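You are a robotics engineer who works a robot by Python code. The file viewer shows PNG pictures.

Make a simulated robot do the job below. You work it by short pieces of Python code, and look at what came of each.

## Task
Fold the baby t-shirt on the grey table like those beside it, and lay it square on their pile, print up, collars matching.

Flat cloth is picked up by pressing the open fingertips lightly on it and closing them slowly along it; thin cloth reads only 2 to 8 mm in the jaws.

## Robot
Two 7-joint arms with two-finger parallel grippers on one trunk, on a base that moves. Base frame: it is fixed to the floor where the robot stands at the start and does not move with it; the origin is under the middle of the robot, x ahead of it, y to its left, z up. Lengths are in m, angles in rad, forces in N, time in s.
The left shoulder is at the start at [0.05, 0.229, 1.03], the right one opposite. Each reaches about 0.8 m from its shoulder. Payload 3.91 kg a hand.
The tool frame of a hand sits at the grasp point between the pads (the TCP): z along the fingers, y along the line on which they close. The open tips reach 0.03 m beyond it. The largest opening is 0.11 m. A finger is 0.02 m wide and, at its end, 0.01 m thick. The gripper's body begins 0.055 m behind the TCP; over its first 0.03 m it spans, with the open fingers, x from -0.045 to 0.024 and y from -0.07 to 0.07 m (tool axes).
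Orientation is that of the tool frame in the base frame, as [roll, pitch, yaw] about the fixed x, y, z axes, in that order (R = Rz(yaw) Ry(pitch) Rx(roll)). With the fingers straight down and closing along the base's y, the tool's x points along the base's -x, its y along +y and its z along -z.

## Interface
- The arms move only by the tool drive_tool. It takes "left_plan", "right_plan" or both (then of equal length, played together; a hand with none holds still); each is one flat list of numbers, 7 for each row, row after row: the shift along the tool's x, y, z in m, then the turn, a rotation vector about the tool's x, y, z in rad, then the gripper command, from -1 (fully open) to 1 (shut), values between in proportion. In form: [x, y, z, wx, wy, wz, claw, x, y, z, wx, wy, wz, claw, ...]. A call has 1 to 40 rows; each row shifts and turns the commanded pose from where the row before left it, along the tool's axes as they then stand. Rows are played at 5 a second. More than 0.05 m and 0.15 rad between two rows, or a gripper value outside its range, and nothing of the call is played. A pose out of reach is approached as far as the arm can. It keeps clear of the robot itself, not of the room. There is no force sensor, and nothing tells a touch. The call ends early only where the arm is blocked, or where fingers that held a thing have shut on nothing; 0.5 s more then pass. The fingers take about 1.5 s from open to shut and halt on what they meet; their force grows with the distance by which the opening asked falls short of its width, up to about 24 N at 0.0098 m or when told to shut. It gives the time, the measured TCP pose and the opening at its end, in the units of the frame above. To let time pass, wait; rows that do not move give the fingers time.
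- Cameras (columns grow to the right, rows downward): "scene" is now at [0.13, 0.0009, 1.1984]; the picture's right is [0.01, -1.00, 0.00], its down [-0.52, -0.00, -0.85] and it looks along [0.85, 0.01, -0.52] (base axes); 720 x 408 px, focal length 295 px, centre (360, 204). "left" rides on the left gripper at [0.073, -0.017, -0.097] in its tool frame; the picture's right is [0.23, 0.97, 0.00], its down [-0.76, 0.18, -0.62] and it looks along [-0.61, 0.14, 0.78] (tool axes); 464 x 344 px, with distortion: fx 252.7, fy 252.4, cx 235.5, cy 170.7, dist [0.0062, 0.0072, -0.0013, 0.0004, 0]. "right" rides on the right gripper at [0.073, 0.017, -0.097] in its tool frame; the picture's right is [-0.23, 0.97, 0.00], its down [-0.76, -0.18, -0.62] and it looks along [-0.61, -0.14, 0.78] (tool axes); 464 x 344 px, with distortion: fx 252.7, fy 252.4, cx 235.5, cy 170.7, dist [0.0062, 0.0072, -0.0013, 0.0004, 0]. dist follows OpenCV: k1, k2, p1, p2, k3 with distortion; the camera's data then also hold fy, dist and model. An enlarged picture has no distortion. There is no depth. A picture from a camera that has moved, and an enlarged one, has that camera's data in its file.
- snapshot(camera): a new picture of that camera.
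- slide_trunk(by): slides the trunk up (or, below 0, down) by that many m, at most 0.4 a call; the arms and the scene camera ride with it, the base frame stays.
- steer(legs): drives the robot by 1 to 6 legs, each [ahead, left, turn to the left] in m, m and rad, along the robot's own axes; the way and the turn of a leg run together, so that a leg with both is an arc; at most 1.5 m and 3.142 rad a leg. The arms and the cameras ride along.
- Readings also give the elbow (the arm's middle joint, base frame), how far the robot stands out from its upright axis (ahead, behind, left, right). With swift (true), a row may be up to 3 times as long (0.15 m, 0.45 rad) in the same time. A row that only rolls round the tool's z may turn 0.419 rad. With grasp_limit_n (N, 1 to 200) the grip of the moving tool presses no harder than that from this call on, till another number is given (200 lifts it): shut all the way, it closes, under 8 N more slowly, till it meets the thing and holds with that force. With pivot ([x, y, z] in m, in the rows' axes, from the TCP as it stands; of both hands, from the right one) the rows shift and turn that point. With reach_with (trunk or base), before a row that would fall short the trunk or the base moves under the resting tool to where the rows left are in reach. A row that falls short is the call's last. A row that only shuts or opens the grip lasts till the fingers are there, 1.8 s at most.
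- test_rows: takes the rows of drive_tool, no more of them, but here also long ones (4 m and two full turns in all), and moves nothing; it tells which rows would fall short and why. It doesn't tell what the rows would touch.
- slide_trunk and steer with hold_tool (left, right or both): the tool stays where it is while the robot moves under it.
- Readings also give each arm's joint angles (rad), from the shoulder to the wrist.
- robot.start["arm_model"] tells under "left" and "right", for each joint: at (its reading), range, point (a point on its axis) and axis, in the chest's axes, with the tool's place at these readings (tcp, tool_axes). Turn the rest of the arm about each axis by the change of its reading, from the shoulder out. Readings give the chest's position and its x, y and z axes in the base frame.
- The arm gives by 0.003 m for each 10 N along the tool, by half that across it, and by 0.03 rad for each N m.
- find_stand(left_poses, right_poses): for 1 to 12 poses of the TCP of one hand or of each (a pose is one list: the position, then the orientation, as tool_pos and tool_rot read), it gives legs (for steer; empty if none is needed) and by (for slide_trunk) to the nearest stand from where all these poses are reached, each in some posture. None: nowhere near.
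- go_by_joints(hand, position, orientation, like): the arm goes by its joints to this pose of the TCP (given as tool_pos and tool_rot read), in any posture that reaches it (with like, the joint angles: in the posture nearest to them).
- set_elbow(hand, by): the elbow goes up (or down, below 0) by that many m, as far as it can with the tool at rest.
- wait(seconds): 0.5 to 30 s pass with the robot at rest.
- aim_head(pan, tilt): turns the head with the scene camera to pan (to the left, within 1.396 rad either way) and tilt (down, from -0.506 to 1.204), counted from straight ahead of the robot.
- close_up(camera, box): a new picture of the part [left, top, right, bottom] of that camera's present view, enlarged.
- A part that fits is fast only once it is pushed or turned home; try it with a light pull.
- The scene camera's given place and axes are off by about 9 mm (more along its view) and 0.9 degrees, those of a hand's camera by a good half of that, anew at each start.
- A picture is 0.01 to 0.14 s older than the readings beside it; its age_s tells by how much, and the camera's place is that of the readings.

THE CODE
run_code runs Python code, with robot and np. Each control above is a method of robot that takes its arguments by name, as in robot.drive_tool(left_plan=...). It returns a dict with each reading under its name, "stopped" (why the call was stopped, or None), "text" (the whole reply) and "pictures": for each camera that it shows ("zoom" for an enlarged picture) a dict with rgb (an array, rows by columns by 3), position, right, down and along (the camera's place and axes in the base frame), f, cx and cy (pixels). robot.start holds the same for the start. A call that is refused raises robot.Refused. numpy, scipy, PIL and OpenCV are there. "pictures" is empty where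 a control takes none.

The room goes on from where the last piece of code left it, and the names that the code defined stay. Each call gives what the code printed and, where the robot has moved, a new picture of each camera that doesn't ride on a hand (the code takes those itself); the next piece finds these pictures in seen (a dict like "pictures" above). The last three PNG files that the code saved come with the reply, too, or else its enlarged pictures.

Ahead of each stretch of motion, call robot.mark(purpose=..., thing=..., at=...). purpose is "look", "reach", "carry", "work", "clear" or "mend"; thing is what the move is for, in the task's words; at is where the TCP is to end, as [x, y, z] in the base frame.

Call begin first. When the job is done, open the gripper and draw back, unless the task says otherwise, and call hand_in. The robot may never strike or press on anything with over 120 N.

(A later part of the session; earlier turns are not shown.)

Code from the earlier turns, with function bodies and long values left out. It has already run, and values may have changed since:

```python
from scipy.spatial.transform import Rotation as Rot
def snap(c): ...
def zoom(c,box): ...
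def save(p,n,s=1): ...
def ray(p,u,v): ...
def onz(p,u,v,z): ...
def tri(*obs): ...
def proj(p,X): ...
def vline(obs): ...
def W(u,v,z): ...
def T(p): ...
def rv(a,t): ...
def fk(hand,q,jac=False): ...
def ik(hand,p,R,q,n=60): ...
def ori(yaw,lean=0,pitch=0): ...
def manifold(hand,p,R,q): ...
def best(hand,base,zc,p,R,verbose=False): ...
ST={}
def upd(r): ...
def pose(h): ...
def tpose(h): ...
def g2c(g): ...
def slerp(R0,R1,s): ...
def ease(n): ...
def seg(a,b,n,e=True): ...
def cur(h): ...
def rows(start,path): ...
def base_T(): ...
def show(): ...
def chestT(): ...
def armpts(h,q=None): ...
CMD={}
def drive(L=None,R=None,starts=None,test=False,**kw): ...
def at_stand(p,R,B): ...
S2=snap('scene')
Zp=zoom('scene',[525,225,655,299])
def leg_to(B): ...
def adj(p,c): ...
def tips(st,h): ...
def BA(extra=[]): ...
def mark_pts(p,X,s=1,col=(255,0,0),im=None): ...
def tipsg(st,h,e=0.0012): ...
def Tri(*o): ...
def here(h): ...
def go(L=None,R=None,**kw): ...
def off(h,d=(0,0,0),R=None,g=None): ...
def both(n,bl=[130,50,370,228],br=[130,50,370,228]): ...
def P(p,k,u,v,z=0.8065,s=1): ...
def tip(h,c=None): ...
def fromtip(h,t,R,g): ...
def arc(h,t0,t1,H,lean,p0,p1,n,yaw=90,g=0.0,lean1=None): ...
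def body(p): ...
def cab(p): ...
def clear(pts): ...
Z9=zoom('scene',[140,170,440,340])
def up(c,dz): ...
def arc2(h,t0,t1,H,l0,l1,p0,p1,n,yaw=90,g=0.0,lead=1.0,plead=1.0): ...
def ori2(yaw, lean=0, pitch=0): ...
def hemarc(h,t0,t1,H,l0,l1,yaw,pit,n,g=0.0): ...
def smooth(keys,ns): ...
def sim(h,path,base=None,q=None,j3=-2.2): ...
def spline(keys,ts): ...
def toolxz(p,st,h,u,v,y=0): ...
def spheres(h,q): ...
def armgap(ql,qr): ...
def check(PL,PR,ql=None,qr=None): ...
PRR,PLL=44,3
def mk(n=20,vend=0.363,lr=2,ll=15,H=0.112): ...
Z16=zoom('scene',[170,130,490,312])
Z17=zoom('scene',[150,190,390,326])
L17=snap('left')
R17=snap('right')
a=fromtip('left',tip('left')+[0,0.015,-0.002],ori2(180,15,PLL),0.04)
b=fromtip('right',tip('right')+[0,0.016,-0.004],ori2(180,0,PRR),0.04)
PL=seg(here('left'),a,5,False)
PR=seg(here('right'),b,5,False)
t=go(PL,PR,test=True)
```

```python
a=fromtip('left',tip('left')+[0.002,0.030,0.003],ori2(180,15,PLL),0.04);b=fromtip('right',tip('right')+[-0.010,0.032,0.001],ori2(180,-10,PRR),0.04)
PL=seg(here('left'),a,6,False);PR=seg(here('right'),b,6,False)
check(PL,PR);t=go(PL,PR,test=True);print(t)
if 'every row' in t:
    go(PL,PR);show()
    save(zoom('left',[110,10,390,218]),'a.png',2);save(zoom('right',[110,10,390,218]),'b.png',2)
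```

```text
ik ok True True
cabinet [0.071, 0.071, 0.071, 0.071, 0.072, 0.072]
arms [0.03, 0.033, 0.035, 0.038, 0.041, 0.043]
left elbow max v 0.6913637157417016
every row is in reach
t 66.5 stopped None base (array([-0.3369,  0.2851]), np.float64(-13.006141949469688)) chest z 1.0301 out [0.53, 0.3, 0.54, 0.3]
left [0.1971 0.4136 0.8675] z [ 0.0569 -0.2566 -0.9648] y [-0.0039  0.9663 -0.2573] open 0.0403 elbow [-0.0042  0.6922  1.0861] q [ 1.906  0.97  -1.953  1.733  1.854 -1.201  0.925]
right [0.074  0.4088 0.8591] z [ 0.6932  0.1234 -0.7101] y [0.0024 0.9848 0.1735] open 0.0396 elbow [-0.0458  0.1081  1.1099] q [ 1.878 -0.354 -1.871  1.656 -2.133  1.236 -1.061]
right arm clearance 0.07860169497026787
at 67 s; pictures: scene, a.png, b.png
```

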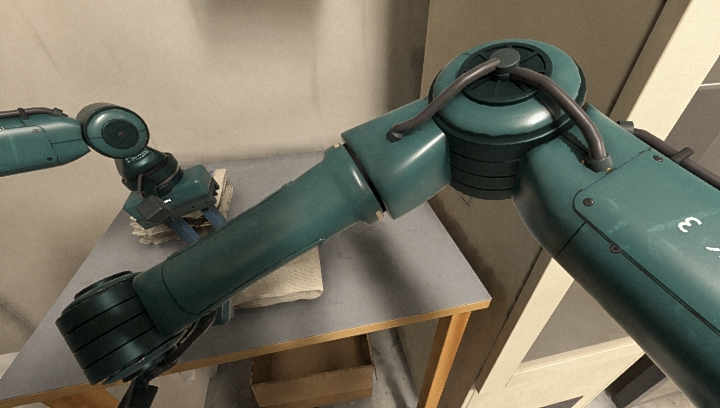

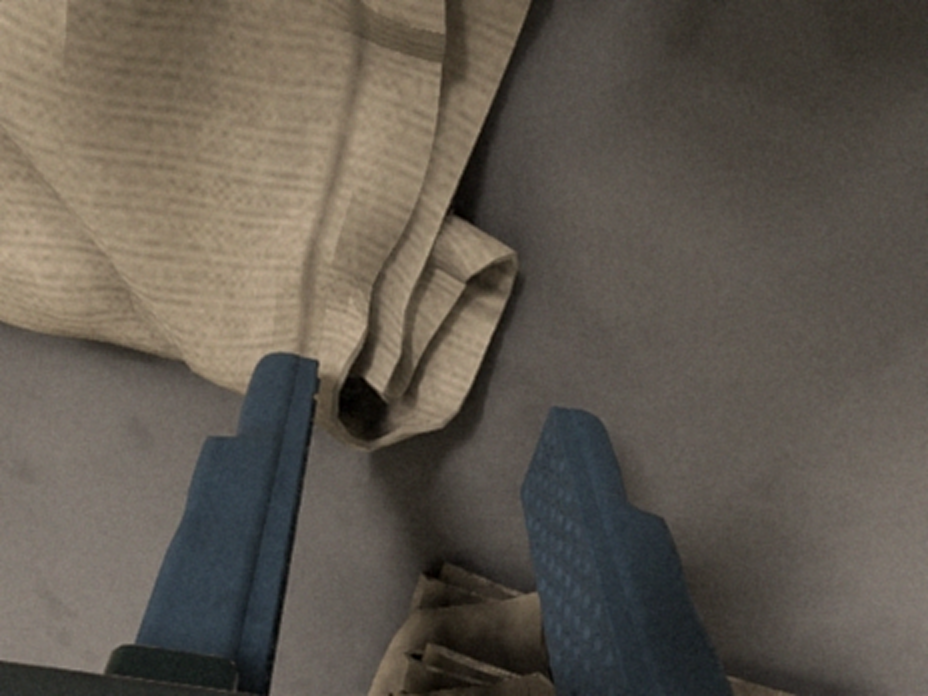

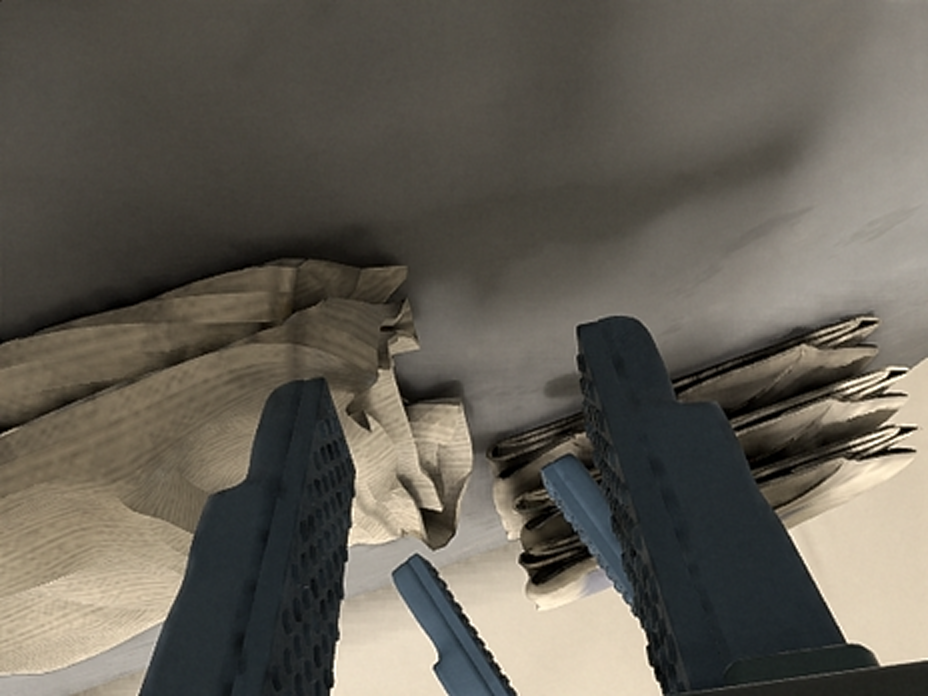

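```python
B4=(-0.308,0.272,-45)
park=fromtip('right',(0.08,0.095,0.97),ori2(180,0,35),0.06)
pr=at_stand(park[0],park[1],B4);print(pr[0])
k1=off('right',(0,0.002,0.04));l1=off('left',(0,0.002,0.04))
lw=fromtip('left',(0.22,0.42,0.95),ori2(180,5,0),0.05)
PR=spline([here('right'),k1,(*pr,0.06)],[0,3,10]);PL=spline([here('left'),l1,lw],[0,3,10])
sl,sr=check(PL,PR);print(go(PL,PR,test=True));print(sr[-1],sl[-1])
b0,h0=base_T();q=sr[-1][3]
for s in np.linspace(0,1,9):
    c=np.r_[b0+(np.array(B4[:2])-b0)*s,1.03];Rb=Rot.from_euler('z',np.radians(h0+(B4[2]-h0)*s)).as_matrix()
    p,R,pts=fk('right',q);print(round(s,2),round(float(clear(pts@Rb.T+c)),3),(pts@Rb.T+c)[3],Rb@p+c)
for nm,t,o in(('pinch',(0.145,0.25,0.805),ori2(180,-6,0)),('up',(0.15,0.36,1.03),ori2(160,0,0)),('over',(0.26,0.49,1.03),ori(90,0,0)),('lay',(0.40,0.49,0.88),ori(90,0,-15)),('lay2',(0.43,0.49,0.88),ori(90,0,-10))):
    s=sim('left',[fromtip('left',t,o,0)],B4,sl[-1][3] if nm=='pinch' else s[3])[0];print(nm,s)
```

```text
[0.0713 0.3314 0.9946]
ik ok True True
cabinet [0.071, 0.07, 0.068, 0.057, 0.044, 0.029, 0.012, -0.004, -0.018, -0.023]
arms [0.043, 0.044, 0.043, 0.042, 0.043, 0.046, 0.052, 0.06, 0.071, 0.084]
left elbow max v 0.692551451990125
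every row is in reach
(True, -0.023, array([-0.0644, -0.0238,  1.1554]), array([ 1.9853,  0.0889, -1.5541,  1.8073, -1.6764,  1.1815, -2.097 ])) (True, 0.43, array([0.0084, 0.6505, 1.1375]), array([ 2.0833,  0.7943, -1.9037,  1.4616,  1.973 , -1.5881,  0.8505]))
0.0 -0.022 [-0.0646 -0.0206  1.1553] [0.0716 0.3344 0.9945]
0.12 -0.007 [-0.0829 -0.0405  1.1553] [0.0777 0.3042 0.9945]
0.25 0.013 [-0.1025 -0.0588  1.1553] [0.0818 0.2738 0.9945]
0.38 0.033 [-0.1232 -0.0755  1.1553] [0.0838 0.2435 0.9945]
0.5 0.045 [-0.1449 -0.0904  1.1553] [0.0839 0.2134 0.9945]
0.62 0.052 [-0.1674 -0.1035  1.1553] [0.0819 0.1836 0.9945]
0.75 0.056 [-0.1907 -0.1148  1.1553] [0.0781 0.1542 0.9945]
0.88 0.059 [-0.2146 -0.1241  1.1553] [0.0723 0.1254 0.9945]
1.0 0.059 [-0.239  -0.1316  1.1553] [0.0646 0.0974 0.9945]
pinch (True, 0.218, array([0.1702, 0.5212, 1.0807]), array([ 2.089 ,  1.2187, -2.1789,  2.2168,  1.6553, -1.4784,  1.7213]))
up (False, 0.348, array([0.121 , 0.6006, 1.075 ]), array([ 2.9371,  1.4675, -2.18  ,  2.0734,  2.1105, -1.9771,  1.1708]))
over (False, 0.391, array([0.1119, 0.6151, 1.0358]), array([ 2.4599,  1.6121, -1.5559,  1.6242,  1.5868, -1.9771, -0.7656]))
lay (True, 0.391, array([0.1621, 0.5429, 1.0655]), array([ 2.0303,  1.3109, -2.0105,  0.7921,  1.7142, -1.9089, -1.3123]))
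lay2 (True, 0.391, array([0.1705, 0.5243, 1.0701]), array([ 1.9928,  1.2438, -2.01  ,  0.6645,  1.7138, -1.823 , -1.3841]))
at 67 s; pictures: scene
```

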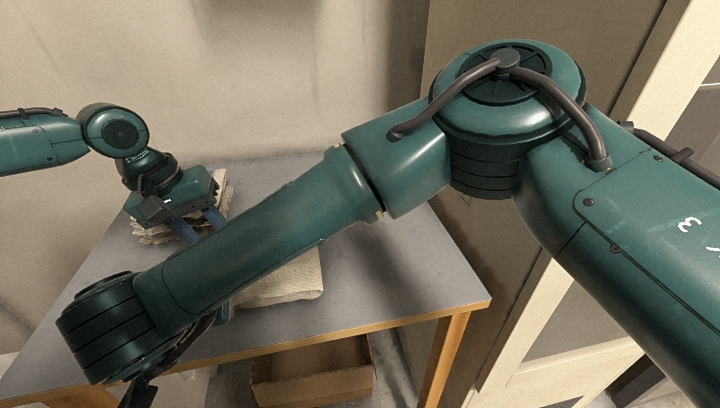

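```python
ZC=1.13
def simz(h,path,B,zc,q):
    old=ST['chest position'];ST['chest position']=[old[0],old[1],zc]
    try: return sim(h,path,B,q)
    finally: ST['chest position']=old
q=np.array(ST['right_joint angles'])
for s in np.linspace(0,1,9):
    c=np.r_[b0+(np.array(B4[:2])-b0)*s,ZC];Rb=Rot.from_euler('z',np.radians(h0+(B4[2]-h0)*s)).as_matrix()
    p,R,pts=fk('right',q);print(round(s,2),round(float(clear(pts@Rb.T+c)),3),(pts@Rb.T+c)[3],(pts@Rb.T+c)[5],Rb@p+c)
st=(Rb@p+c,Rb@R,0.04)
for tp in((0.02,0.07,0.96),(-0.02,0.09,0.97)):
    park=fromtip('right',tp,ori2(165,0,30),0.06)
    s=simz('right',seg(st,park,8),B4,ZC,q);print([x[1] if x[0] else None for x in s],s[-1][2:])
ql=np.array(ST['left_joint angles']);pl_,Rl_=tpose('left');pl_=pl_+[0,0,0.1]
for s in np.linspace(0,1,5):
    B=(*(b0+(np.array(B4[:2])-b0)*s),h0+(B4[2]-h0)*s);r_=simz('left',[(pl_,Rl_,0)],B,ZC,ql)[0];ql=r_[3]
print('held',r_)
keys=[(pl_,Rl_,0)]+[fromtip('left',t,o,0) for t,o in(((0.145,0.25,0.805),ori2(180,-6,0)),((0.145,0.37,1.0),ori2(180,0,0)),((0.26,0.49,1.03),ori(90,0,0)),((0.40,0.49,0.88),ori(90,0,-15)),((0.43,0.49,0.88),ori(90,0,-10)))]
s=simz('left',smooth(keys,[5]*5),B4,ZC,ql)
print([x[0] for x in s])
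for x in s[4::5]: print(x[2:])
```

```text
0.0 0.082 [-0.0458  0.1115  1.2102] [-0.057   0.3885  1.0938] [0.0749 0.4115 0.959 ]
0.12 0.063 [-0.055   0.09    1.2102] [-0.0468  0.3671  1.0938] [0.0863 0.3809 0.959 ]
0.25 0.047 [-0.0656  0.0694  1.2102] [-0.0381  0.3453  1.0938] [0.0957 0.3497 0.959 ]
0.38 0.035 [-0.0774  0.0499  1.2102] [-0.0308  0.3231  1.0938] [0.103  0.3183 0.959 ]
0.5 0.029 [-0.0905  0.0315  1.2102] [-0.0249  0.3008  1.0938] [0.1082 0.2866 0.959 ]
0.62 0.03 [-0.1047  0.0143  1.2102] [-0.0204  0.2784  1.0938] [0.1114 0.2549 0.959 ]
0.75 0.036 [-0.1199 -0.0017  1.2102] [-0.0174  0.2559  1.0938] [0.1124 0.2233 0.959 ]
0.88 0.048 [-0.1361 -0.0162  1.2102] [-0.0159  0.2336  1.0938] [0.1113 0.192  0.959 ]
1.0 0.063 [-0.1531 -0.0294  1.2102] [-0.0158  0.2114  1.0938] [0.1082 0.1611 0.959 ]
[0.069, 0.073, 0.074, 0.075, 0.076, 0.077, 0.076, 0.074] (array([-0.2628, -0.1574,  1.2446]), array([ 1.9697,  0.1998, -1.8372,  2.0727, -1.8215,  0.9933, -1.6551]))
[0.07, 0.076, 0.081, 0.088, 0.096, 0.103, 0.108, 0.112] (array([-0.2711, -0.1582,  1.2546]), array([ 2.0033,  0.2218, -1.787 ,  2.2226, -1.8337,  1.0564, -1.5285]))
held (True, 0.391, array([0.0018, 0.6761, 1.0475]), array([ 2.1481,  2.1105, -1.8438,  2.23  ,  1.59  , -1.6836,  0.9662]))
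[True, True, True, True, True, True, True, True, True, False, False, False, False, False, True, True, True, True, True, True, True, True, True, True, True]
(array([0.1828, 0.499 , 1.1467]), array([ 1.778 ,  1.1656, -2.2   ,  2.1492,  1.4144, -1.263 ,  1.7726]))
(array([0.0848, 0.6377, 1.097 ]), array([ 2.2781,  1.7781, -1.8248,  2.3485,  1.7931, -1.9771,  1.4206]))
(array([0.0478, 0.6657, 1.1295]), array([ 1.6612,  1.8808, -1.2413,  1.8454,  1.6612, -1.9771, -0.8066]))
(array([0.1626, 0.5458, 1.1191]), array([ 1.445 ,  1.3418, -1.5484,  0.8131,  1.685 , -1.7318, -1.3142]))
(array([0.1707, 0.5295, 1.1185]), array([ 1.4588,  1.2834, -1.5436,  0.6991,  1.6461, -1.6659, -1.3713]))
at 67 s; pictures: none, as the robot has not moved
```

```python
robot.mark(purpose="clear",thing="hem of the t-shirt",at=list(W(*off('left',(0,0,0.12))[0])))
upd(robot.slide_trunk(by=0.12));show()
B4=(-0.31,0.268,-45);print(leg_to(B4))
robot.mark(purpose="reach",thing="folded edge of the t-shirt",at=list(W(0.145,0.25,0.835)))
upd(robot.steer(legs=[leg_to(B4)],hold_tool="left"));show()
for h in CMD: CMD[h]=cur(h)
upd(robot.aim_head(pan=0.95,tilt=0.55))
S18=snap('scene');save(S18,'a.png',2)
```

```text
t 69.0 stopped None base (array([-0.3368,  0.2851]), np.float64(-13.006141949469688)) chest z 1.1496 out [0.53, 0.3, 0.54, 0.3]
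left [0.1973 0.4135 0.9874] z [ 0.0547 -0.2548 -0.9654] y [-0.0035  0.9668 -0.2554] open 0.0403 elbow [-0.0042  0.6914  1.208 ] q [ 1.92   0.965 -1.97   1.733  1.861 -1.196  0.923]
right [0.0749 0.4086 0.9788] z [ 0.6924  0.1242 -0.7108] y [0.0016 0.9848 0.1736] open 0.0396 elbow [-0.0458  0.1083  1.2297] q [ 1.876 -0.353 -1.869  1.655 -2.133  1.236 -1.066]
right arm clearance 0.07834870725133855
[0.03215430896424914, -0.0019589818869043462, -0.5583981633974483]
t 74.1 stopped None base (array([-0.3099,  0.2637]), np.float64(-44.63341224069112)) chest z 1.1503 out [0.4, 0.3, 0.56, 0.3]
left [0.1968 0.4157 0.9872] z [ 0.0521 -0.2596 -0.9643] y [-0.005   0.9655 -0.2602] open 0.0403 elbow [-0.0065  0.6735  1.075 ] q [ 2.093  2.114 -1.806  2.21   1.609 -1.663  0.932]
right [0.1063 0.1559 0.9796] z [ 0.6534 -0.2601 -0.711 ] y [0.5209 0.8359 0.1729] open 0.0396 elbow [-0.1542 -0.036   1.2301] q [ 1.876 -0.353 -1.869  1.656 -2.133  1.236 -1.065]
right arm clearance 0.06395744868388009
at 76 s; pictures: scene, a.png
```

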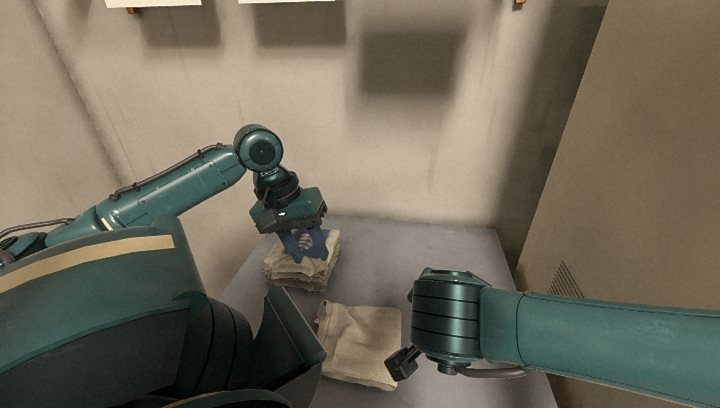

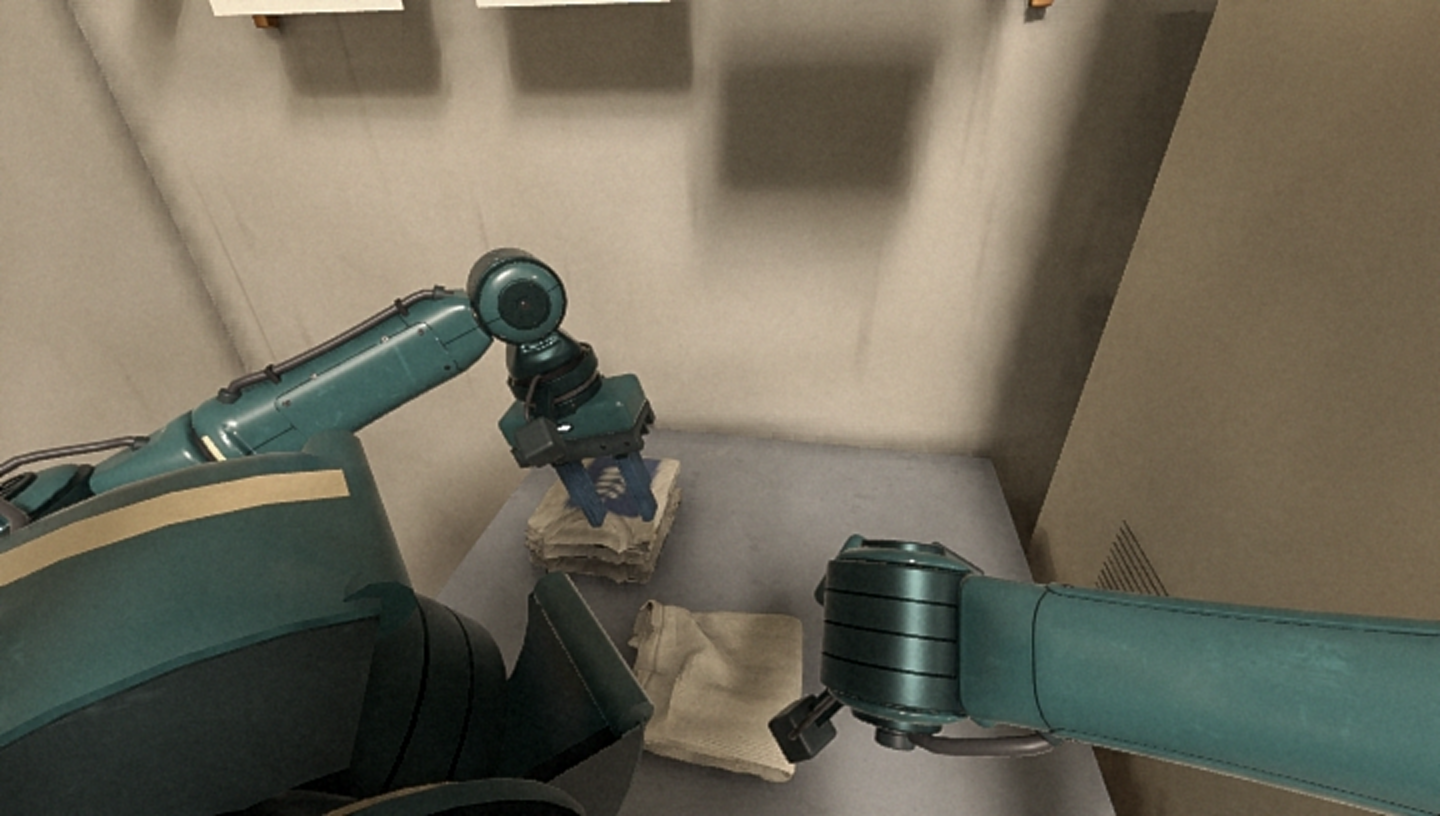

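```python
print('print corner',Tri((S18,'s',215/2,15/2),(S2,'s',460+192/4.5,218/4.5)),Tri((S18,'s',403/2,9/2),(S2,'s',460+529/4.5,162/4.5)))
Z18=zoom('scene',[290,285,430,400]);save(Z18,'a.png',2);print(Z18['rgb'].shape)
L18=snap('left');R18=snap('right');save(np.hstack([L18['rgb'],R18['rgb']]),'b.png',1.6)
Z18p=zoom('scene',[245,220,365,300]);save(Z18p,'c.png',2)
```

```text
print corner (array([0.4491, 0.8902, 1.3598]), [0.0005, 0.0005]) (array([0.4445, 0.6716, 1.36  ]), [0.0004, 0.0004])
(408, 720, 3)
at 76 s; pictures: a.png, b.png, c.png
```

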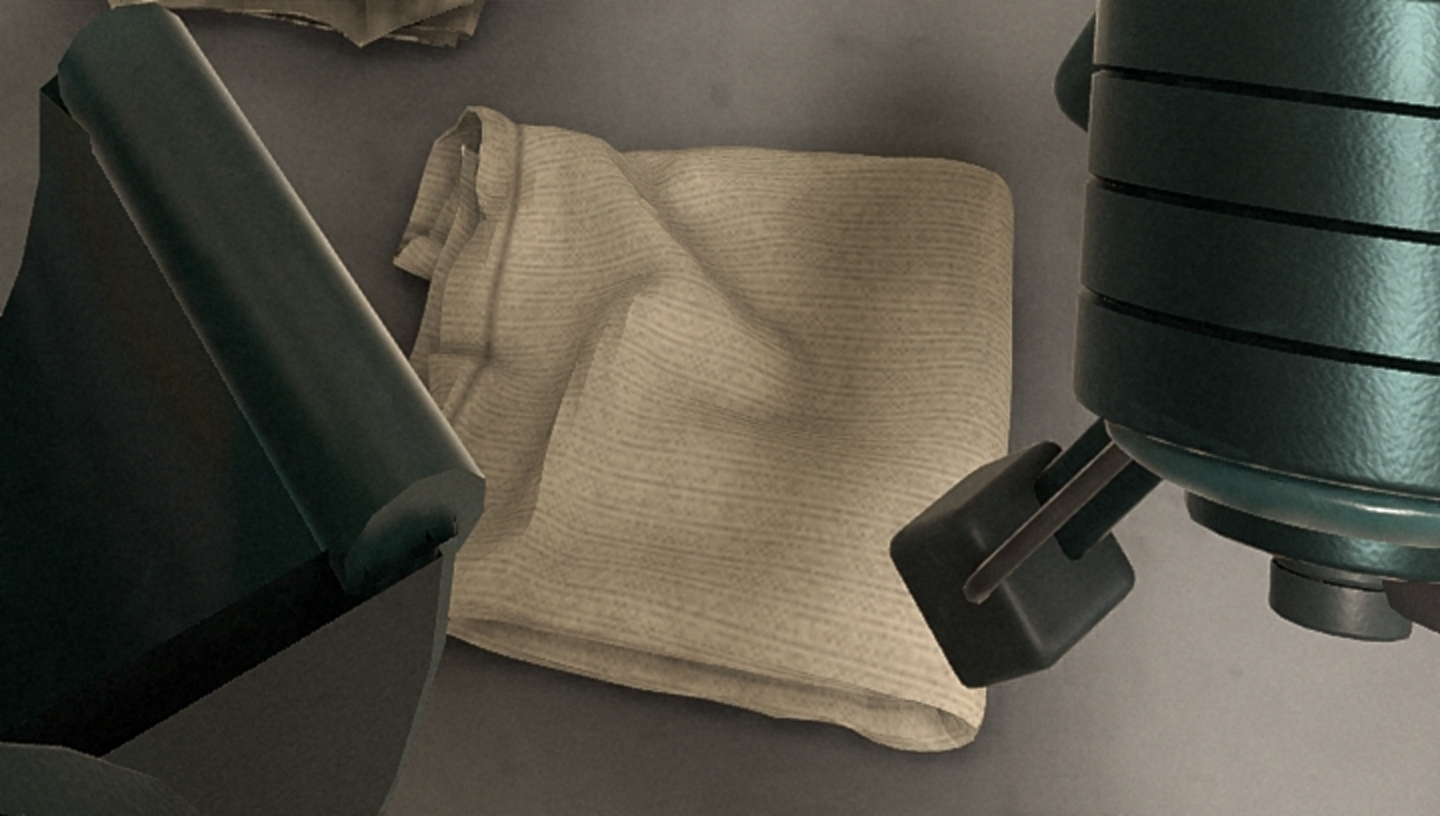

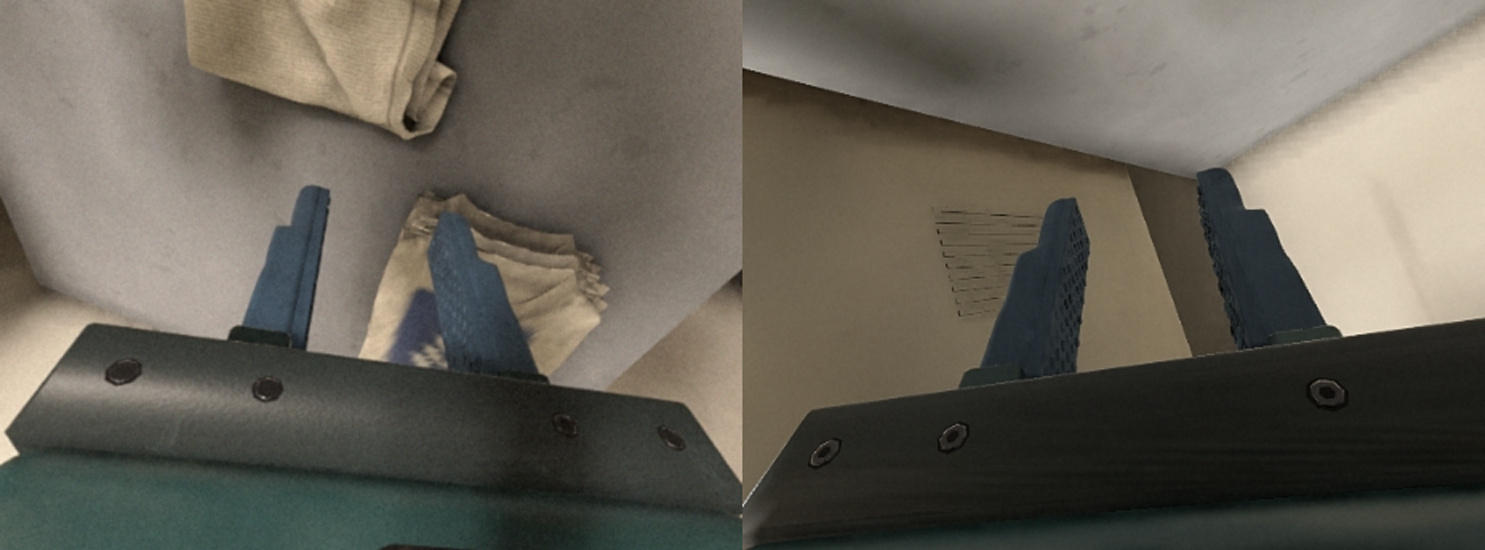

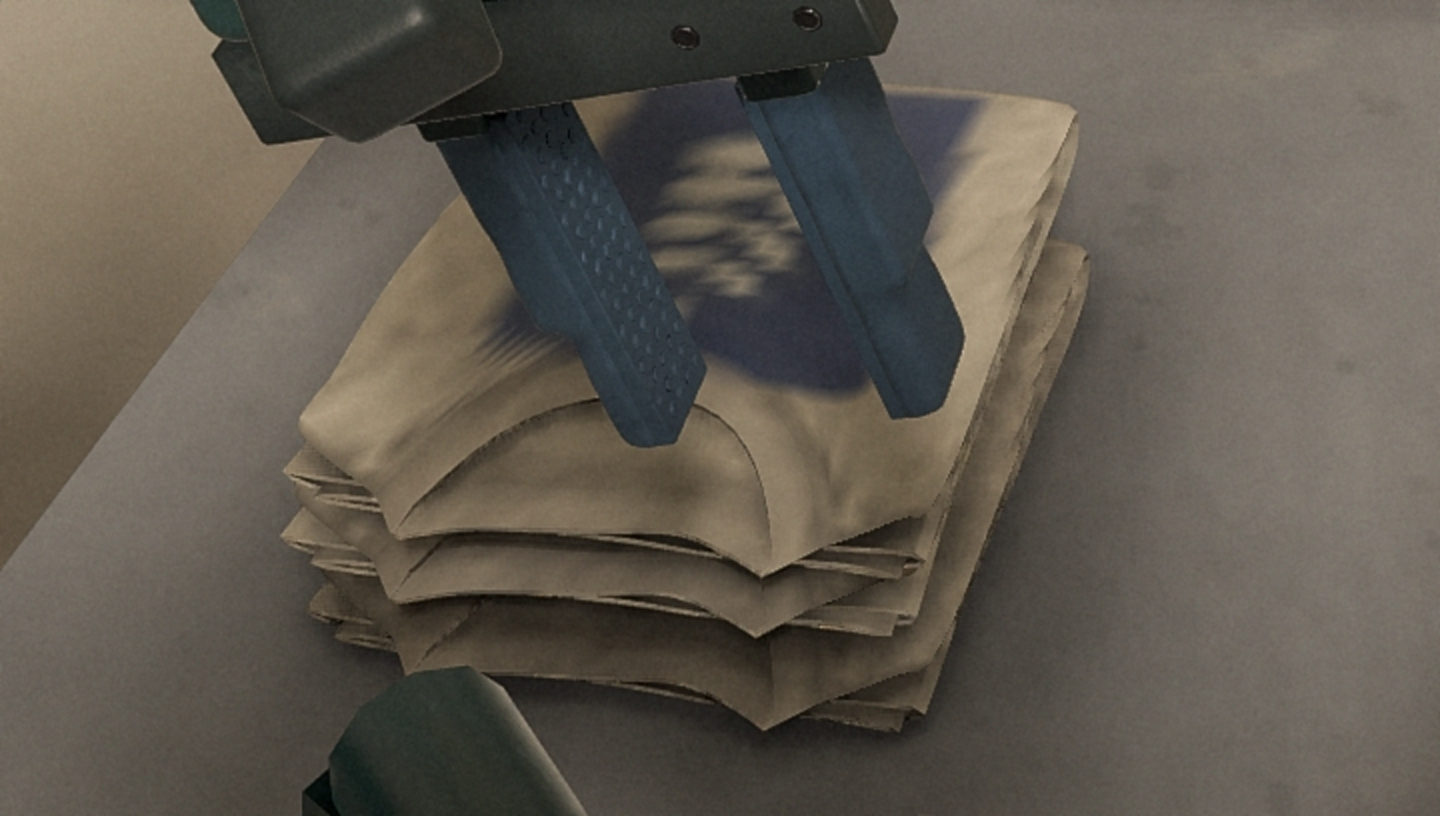

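```python
def TT(*o): return Tri(*[(p,'s',u/2,v/2) for p,u,v in o])
PILE={}
for n,o in dict(c1=[(Zp,283,333),(Z9,35,274),(Z18p,398,539)],c2=[(Zp,718,507),(Z9,274,238),(Z18p,762,577)],FR=[(Zp,1285,342),(Z18p,1076,112),(Z16,256,176)],FL=[(Zp,590,95),(Z9,100,31)],shL=[(Zp,207,228),(Z18p,299,420)],shR=[(Zp,938,545),(Z18p,920,515),(Z9,367,187)],hemL=[(Zp,175,260),(Z18p,283,472)],hemR=[(Zp,920,595),(Z18p,925,560)]).items():
    x,e=TT(*o);PILE[n]=x;print(n,x,e)
for n,(u,v,z) in dict(foldF=(1010,190,0.82),foldM=(1008,430,0.818),foldN=(983,725,0.816),farM=(800,150,0.822),farH=(480,107,0.83),flap=(393,262,0.818),nearH=(450,635,0.808),nearM=(750,715,0.808)).items(): print(n,P(Z18,'s',u,v,z,2))
print(Tri((Z18,'s',1000/2,175/2),(L18,'l',191/1.6,63/1.6)),Tri((Z18,'s',393/2,262/2),(L18,'l',457/1.6,73/1.6)),Tri((Z18,'s',472/2,107/2),(L18,'l',407/1.6,139/1.6)))
```

```text
c1 [0.2486 0.526  0.855 ] [0.001, 0.0011, 0.0006]
c2 [0.2459 0.4422 0.8583] [0.001, 0.0017, 0.0008]
FR [0.4138 0.4121 0.8612] [0.0006, 0.0003, 0.0008]
FL [0.4083 0.5448 0.8658] [0.0009, 0.0009]
shL [0.2791 0.5619 0.8574] [0.0002, 0.0002]
shR [0.2711 0.4145 0.8568] [0.0007, 0.0004, 0.0011]
hemL [0.2675 0.5614 0.8524] [0.0002, 0.0002]
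hemR [0.2671 0.4136 0.8479] [0.0004, 0.0004]
foldF [0.2166 0.2421 0.82  ]
foldM [0.1432 0.239  0.818 ]
foldN [0.0704 0.241  0.816 ]
farM [0.2197 0.3033 0.822 ]
farH [0.2141 0.3978 0.83  ]
flap [0.1674 0.4113 0.818 ]
nearH [0.0751 0.3696 0.808 ]
nearM [0.0682 0.2949 0.808 ]
(array([0.2134, 0.2448, 0.8314]), [0.0011, 0.0011]) (array([0.174 , 0.4127, 0.8101]), [0.0014, 0.0014]) (array([0.2125, 0.3974, 0.8343]), [0.0025, 0.0025])
at 76 s; pictures: none, as the robot has not moved
```

```python
park=fromtip('right',(-0.01,0.06,0.99),ori2(160,0,28),0.06)
gl=fromtip('left',(0.1435,0.254,0.85),ori2(178.5,-7,0),0.048)
m=fromtip('left',(0.16,0.31,0.91),ori2(179,0,0),0.048)
PL=spline([here('left'),m,gl],[0,7,12]);PR=seg(here('right'),park,8);PR+=[PR[-1]]*4
sl,sr=check(PL,PR);t=go(PL,PR,test=True);print(t,sl[-1],sr[-1])
if 'every row' in t and min(x[1] for x in sr)>0.02 and min(armgap(a[3],b[3]) for a,b in zip(sl,sr))>0.02:
    robot.mark(purpose="reach",thing="folded edge of the t-shirt",at=list(W(*gl[0])))
    go(PL,PR);show()
    L19=snap('left');R19=snap('right');save(np.hstack([L19['rgb'],R19['rgb']]),'b.png',1.6)
```

```text
ik ok True True
cabinet [0.071, 0.072, 0.075, 0.079, 0.082, 0.085, 0.086, 0.086, 0.086, 0.086, 0.086, 0.086]
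arms [0.127, 0.138, 0.147, 0.151, 0.157, 0.164, 0.168, 0.169, 0.158, 0.149, 0.143, 0.137]
left elbow max v 0.6701884825199491
every row is in reach (True, 0.218, array([0.1735, 0.5085, 1.1704]), array([ 1.8238,  1.2161, -2.1617,  2.1849,  1.4571, -1.3529,  1.7148])) (True, 0.086, array([-0.2806, -0.1761,  1.2658]), array([ 1.9745,  0.2671, -1.7883,  2.1527, -1.7696,  1.058 , -1.5806]))
t 79.2 stopped None base (array([-0.3099,  0.2637]), np.float64(-44.63341224069112)) chest z 1.1496 out [0.4, 0.3, 0.58, 0.35]
left [0.1434 0.2501 0.8807] z [-0.0041  0.1224 -0.9925] y [0.0243 0.9922 0.1223] open 0.0476 elbow [0.173  0.5089 1.17  ] q [ 1.829  1.216 -2.161  2.183  1.466 -1.356  1.714]
right [-0.0242  0.0602  1.0163] z [ 0.4717  0.0001 -0.8818] y [0.3024 0.9393 0.1619] open 0.0588 elbow [-0.2813 -0.1773  1.2637] q [ 1.969  0.271 -1.782  2.154 -1.772  1.065 -1.581]
right arm clearance 0.08644164862428812
at 79 s; pictures: scene, b.png
```

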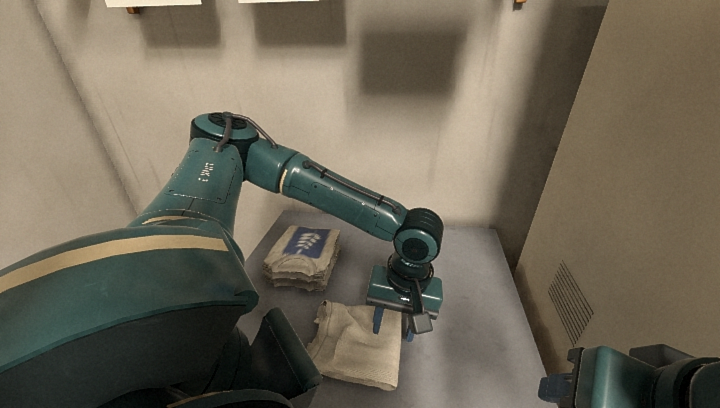

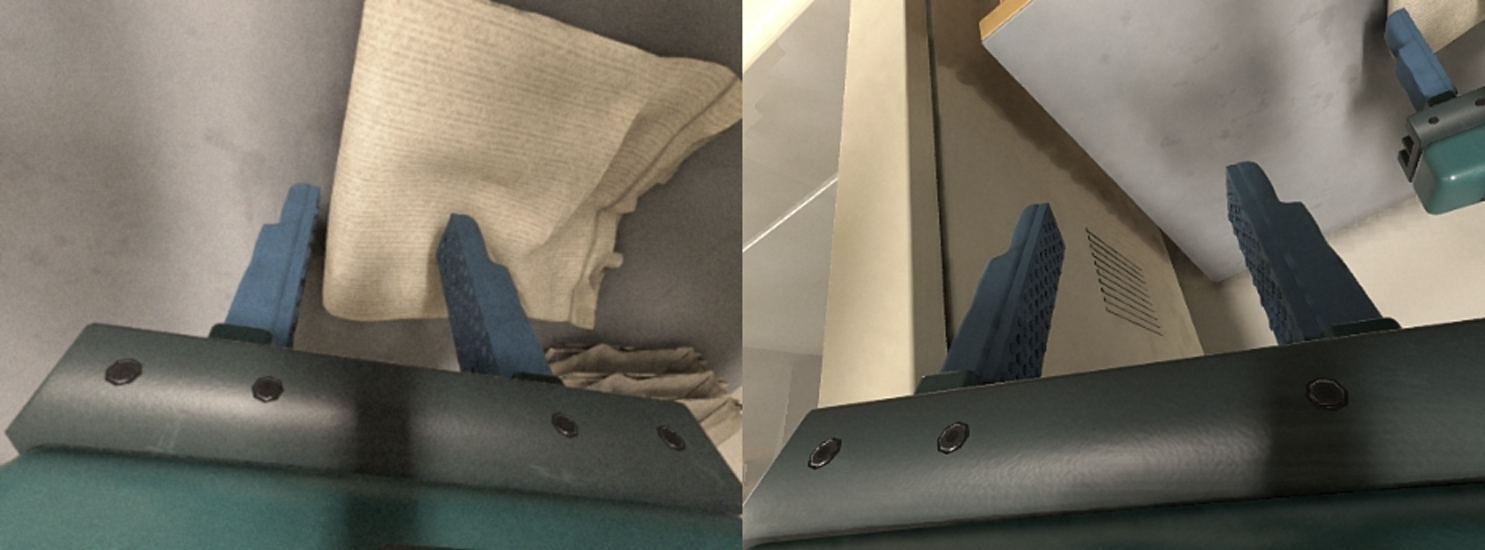

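```python
for u,v in[(364,5),(336,140),(323,295)]: print(P(L19,'l',u,v,0.816,1.6))
print(P(L19,'l',345,321,0.824,1.6),P(L19,'l',490,3,0.82,1.6),P(L19,'l',650,53,0.82,1.6))
Z19=zoom('scene',[250,215,360,300]);save(Z19,'b.png',2)
gl=fromtip('left',(0.1435,0.2535,0.8055),ori2(178.5,-7,0),0.048)
go(seg(here('left'),gl,6));show();print('cmd',CMD['left'][0])
save(zoom('left',[130,40,370,218]),'a.png',2)
```

```text
[0.0799 0.2386 0.816 ]
[0.1274 0.2356 0.816 ]
[0.2137 0.2403 0.816 ]
[0.2249 0.2535 0.824 ] [0.0711 0.2804 0.82  ] [0.0748 0.3491 0.82  ]
t 80.7 stopped None base (array([-0.3099,  0.2637]), np.float64(-44.63341224069112)) chest z 1.1504 out [0.4, 0.3, 0.58, 0.35]
left [0.1421 0.2502 0.8367] z [-0.0041  0.1224 -0.9925] y [0.0243 0.9922 0.1223] open 0.0477 elbow [0.1778 0.4985 1.151 ] q [ 1.653  1.185 -2.122  2.131  1.361 -1.274  1.735]
right [-0.0243  0.0601  1.0165] z [ 0.4717  0.0001 -0.8818] y [0.3024 0.9393 0.1619] open 0.0588 elbow [-0.2805 -0.177   1.2641] q [ 1.969  0.269 -1.784  2.154 -1.775  1.065 -1.58 ]
right arm clearance 0.08659287348816795
cmd [0.1435 0.2498 0.8353]
at 81 s; pictures: scene, b.png, a.png
```

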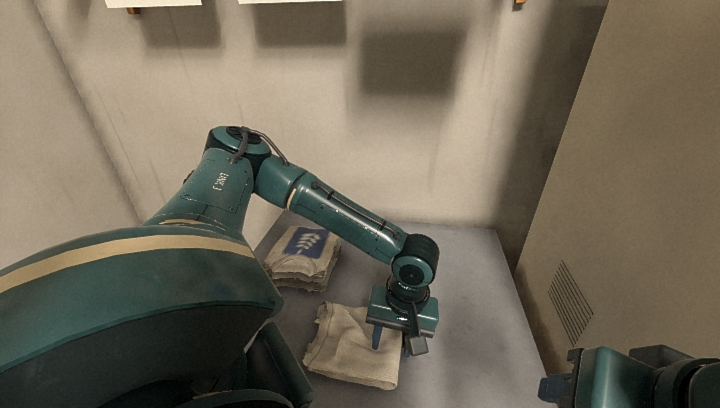

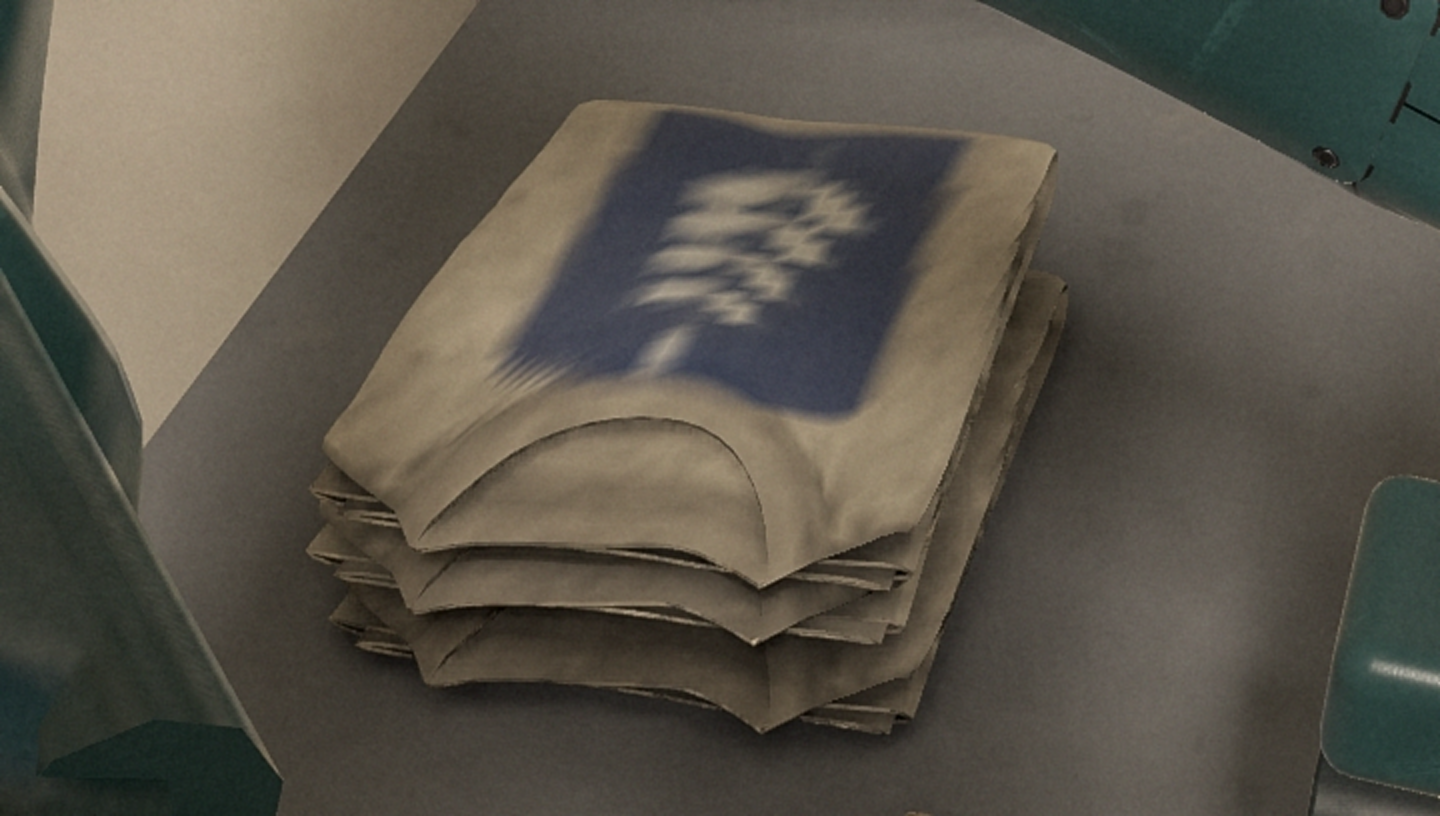

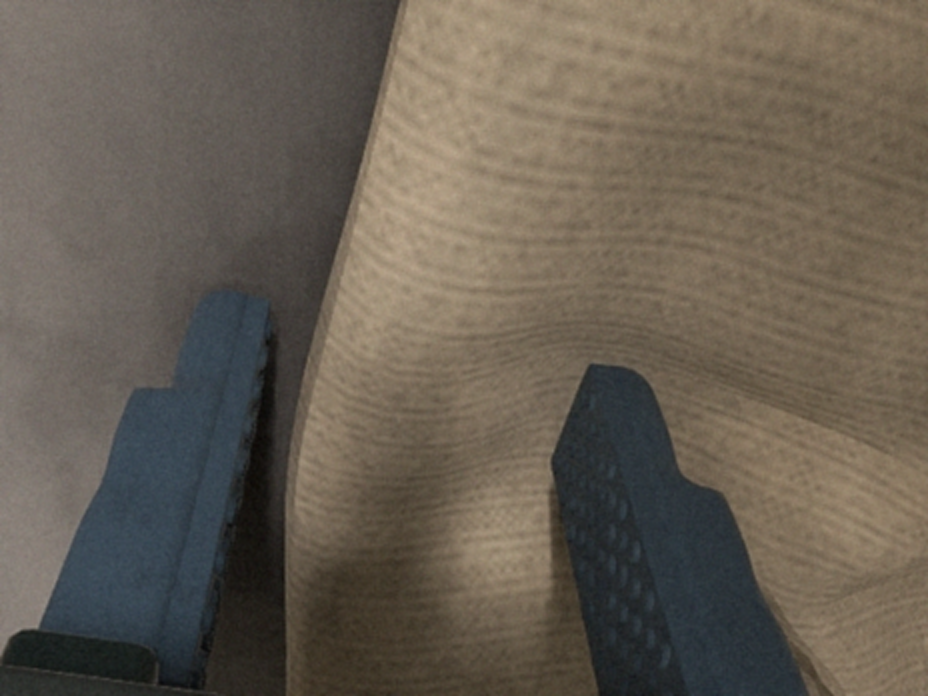

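```python
PL=[]
for s in np.arange(1,10)/9:
    g=0.048*(1-s);ge=max(g,0.008);ln=7+5*s
    PL.append(fromtip('left',(0.1435,0.2535+(0.048-ge)/2*0.85,0.8080-ge/2*np.sin(np.radians(ln))),ori2(178.5,-ln,0),g))
PL.append(PL[-1])
go(PL);show();print('cmd',CMD['left'][0])
save(zoom('left',[130,40,370,218]),'a.png',2);Z20=zoom('scene',[280,280,460,400]);save(Z20,'b.png',2)
```

```text
t 82.8 stopped None base (array([-0.3099,  0.2637]), np.float64(-44.63341224069112)) chest z 1.1503 out [0.4, 0.3, 0.58, 0.35]
left [0.1418 0.2643 0.8385] z [-0.0041  0.2063 -0.9785] y [0.024  0.9782 0.2061] open 0.0085 elbow [0.1794 0.4949 1.151 ] q [ 1.656  1.175 -2.129  2.128  1.379 -1.353  1.737]
right [-0.0244  0.0601  1.0163] z [ 0.4717  0.0001 -0.8818] y [0.3024 0.9393 0.1619] open 0.0588 elbow [-0.2805 -0.177   1.2641] q [ 1.969  0.269 -1.784  2.154 -1.775  1.065 -1.58 ]
right arm clearance 0.08644615677779209
cmd [0.1435 0.2643 0.8365]
at 84 s; pictures: scene, a.png, b.png
```

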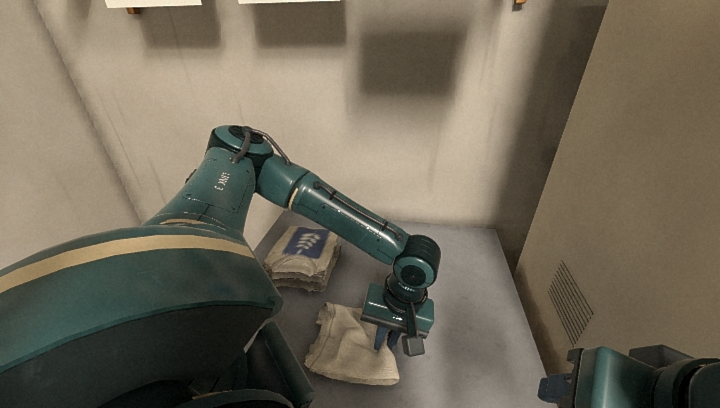

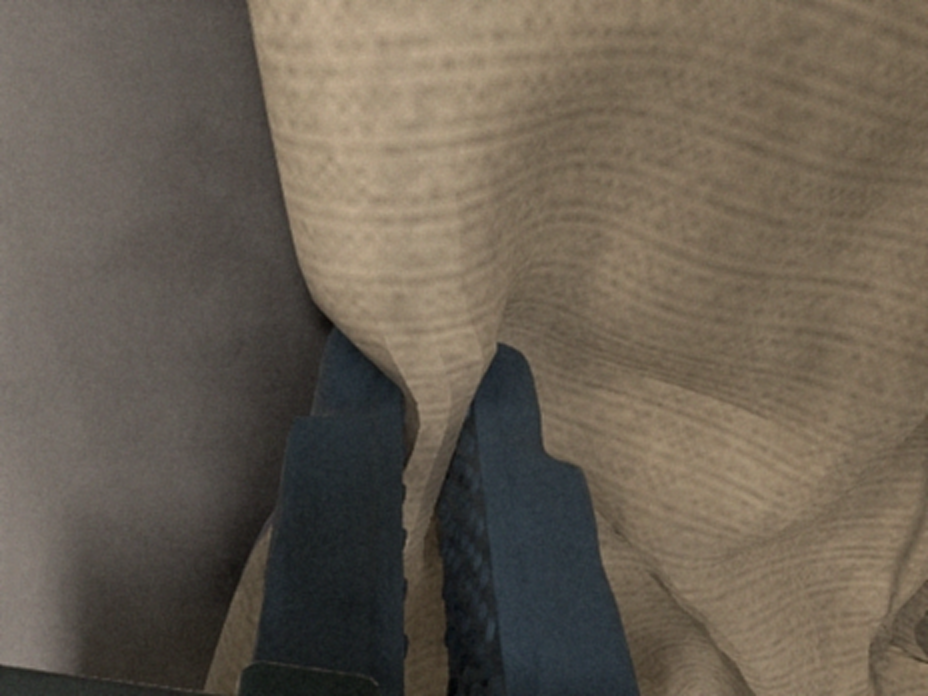

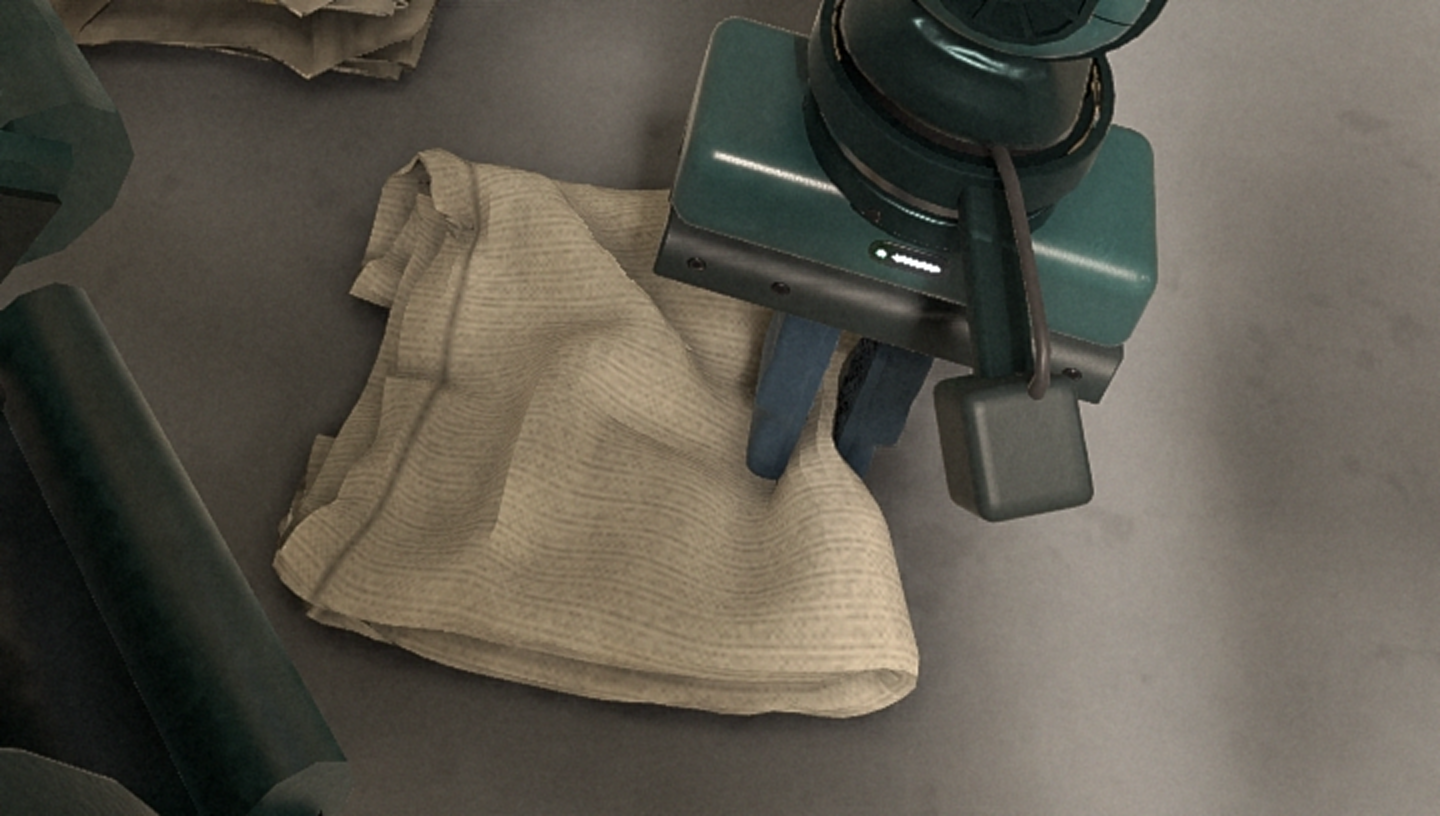

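```python
k1=fromtip('left',(0.145,0.295,0.875),ori2(178.5,-9,0),0)
k2=fromtip('left',(0.149,0.345,0.96),ori2(178.5,-2,0),0)
k3=fromtip('left',(0.155,0.37,1.005),ori2(172,0,0),0)
PL=spline([here('left'),k1,k2,k3],[0,6,13,18])
k4=fromtip('left',(0.20,0.45,1.035),ori2(125,0,4),0);k5=fromtip('left',(0.245,0.484,1.03),ori(90,0,4),0)
k6=fromtip('left',(0.32,0.484,0.97),ori(90,0,-8),0);k7=fromtip('left',(0.385,0.484,0.885),ori(90,0,-22),0)
P2=spline([k3,k4,k5,k6,k7],[0,8,15,20,26])
s=sim('left',PL+P2);print([(x[0],round(x[3][5],2)) for x in s]);print(s[17],s[32],s[-1])
print(go(PL+P2[:20],test=True))
t=go(PL,test=True);print(t)
if 'every row' in t:
    robot.mark(purpose="carry",thing="folded t-shirt, to the pile",at=list(W(*k7[0])))
    go(PL);show()
    Z21=zoom('scene',[220,190,420,340]);save(Z21,'a.png',2)
    L21=snap('left');R21=snap('right');save(np.hstack([L21['rgb'],R21['rgb']]),'b.png',1.6)
```

```text
[(True, np.float64(-1.37)), (True, np.float64(-1.39)), (True, np.float64(-1.42)), (True, np.float64(-1.45)), (True, np.float64(-1.48)), (True, np.float64(-1.51)), (True, np.float64(-1.54)), (True, np.float64(-1.57)), (True, np.float64(-1.61)), (True, np.float64(-1.65)), (True, np.float64(-1.69)), (True, np.float64(-1.73)), (True, np.float64(-1.76)), (True, np.float64(-1.79)), (True, np.float64(-1.83)), (True, np.float64(-1.86)), (True, np.float64(-1.89)), (True, np.float64(-1.91)), (True, np.float64(-1.95)), (False, np.float64(-1.98)), (False, np.float64(-1.98)), (False, np.float64(-1.98)), (True, np.float64(-1.98)), (True, np.float64(-1.98)), (True, np.float64(-1.98)), (True, np.float64(-1.98)), (True, np.float64(-1.98)), (True, np.float64(-1.98)), (True, np.float64(-1.98)), (True, np.float64(-1.97)), (True, np.float64(-1.97)), (True, np.float64(-1.96)), (True, np.float64(-1.95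)), (True, np.float64(-1.95)), (True, np.float64(-1.93)), (True, np.float64(-1.89)), (True, np.float64(-1.86)), (True, np.float64(-1.83)), (True, np.float64(-1.81)), (True, np.float64(-1.79)), (True, np.float64(-1.78)), (True, np.float64(-1.76)), (True, np.float64(-1.76)), (True, np.float64(-1.77))]
(True, 0.361, array([0.0716, 0.6394, 1.1208]), array([ 2.1174,  1.8005, -1.7447,  2.3208,  1.7336, -1.9145,  1.201 ])) (True, 0.385, array([0.0273, 0.6675, 1.1237]), array([ 1.8765,  1.9524, -1.4374,  1.9755,  1.5781, -1.95  , -0.7823])) (True, 0.385, array([0.1722, 0.5121, 1.1395]), array([ 1.5197,  1.2387, -1.8122,  0.6375,  1.8575, -1.7655, -1.4095]))
every row is in reach
every row is in reach
t 90.7 stopped None base (array([-0.3099,  0.2637]), np.float64(-44.63341224069112)) chest z 1.1518 out [0.4, 0.3, 0.6, 0.35]
left [0.1535 0.3701 1.0356] z [-0.0019  0.0009 -1.    ] y [0.1382 0.9904 0.0006] open 0.0079 elbow [0.0721 0.6397 1.1209] q [ 2.135  1.803 -1.759  2.327  1.735 -1.918  1.208]
right [-0.0242  0.0602  1.0163] z [ 0.4717  0.0001 -0.8818] y [0.3024 0.9393 0.1619] open 0.0588 elbow [-0.2803 -0.177   1.2651] q [ 1.965  0.269 -1.785  2.155 -1.78   1.063 -1.576]
right arm clearance 0.08619322224617935
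at 92 s; pictures: scene, a.png, b.png
```

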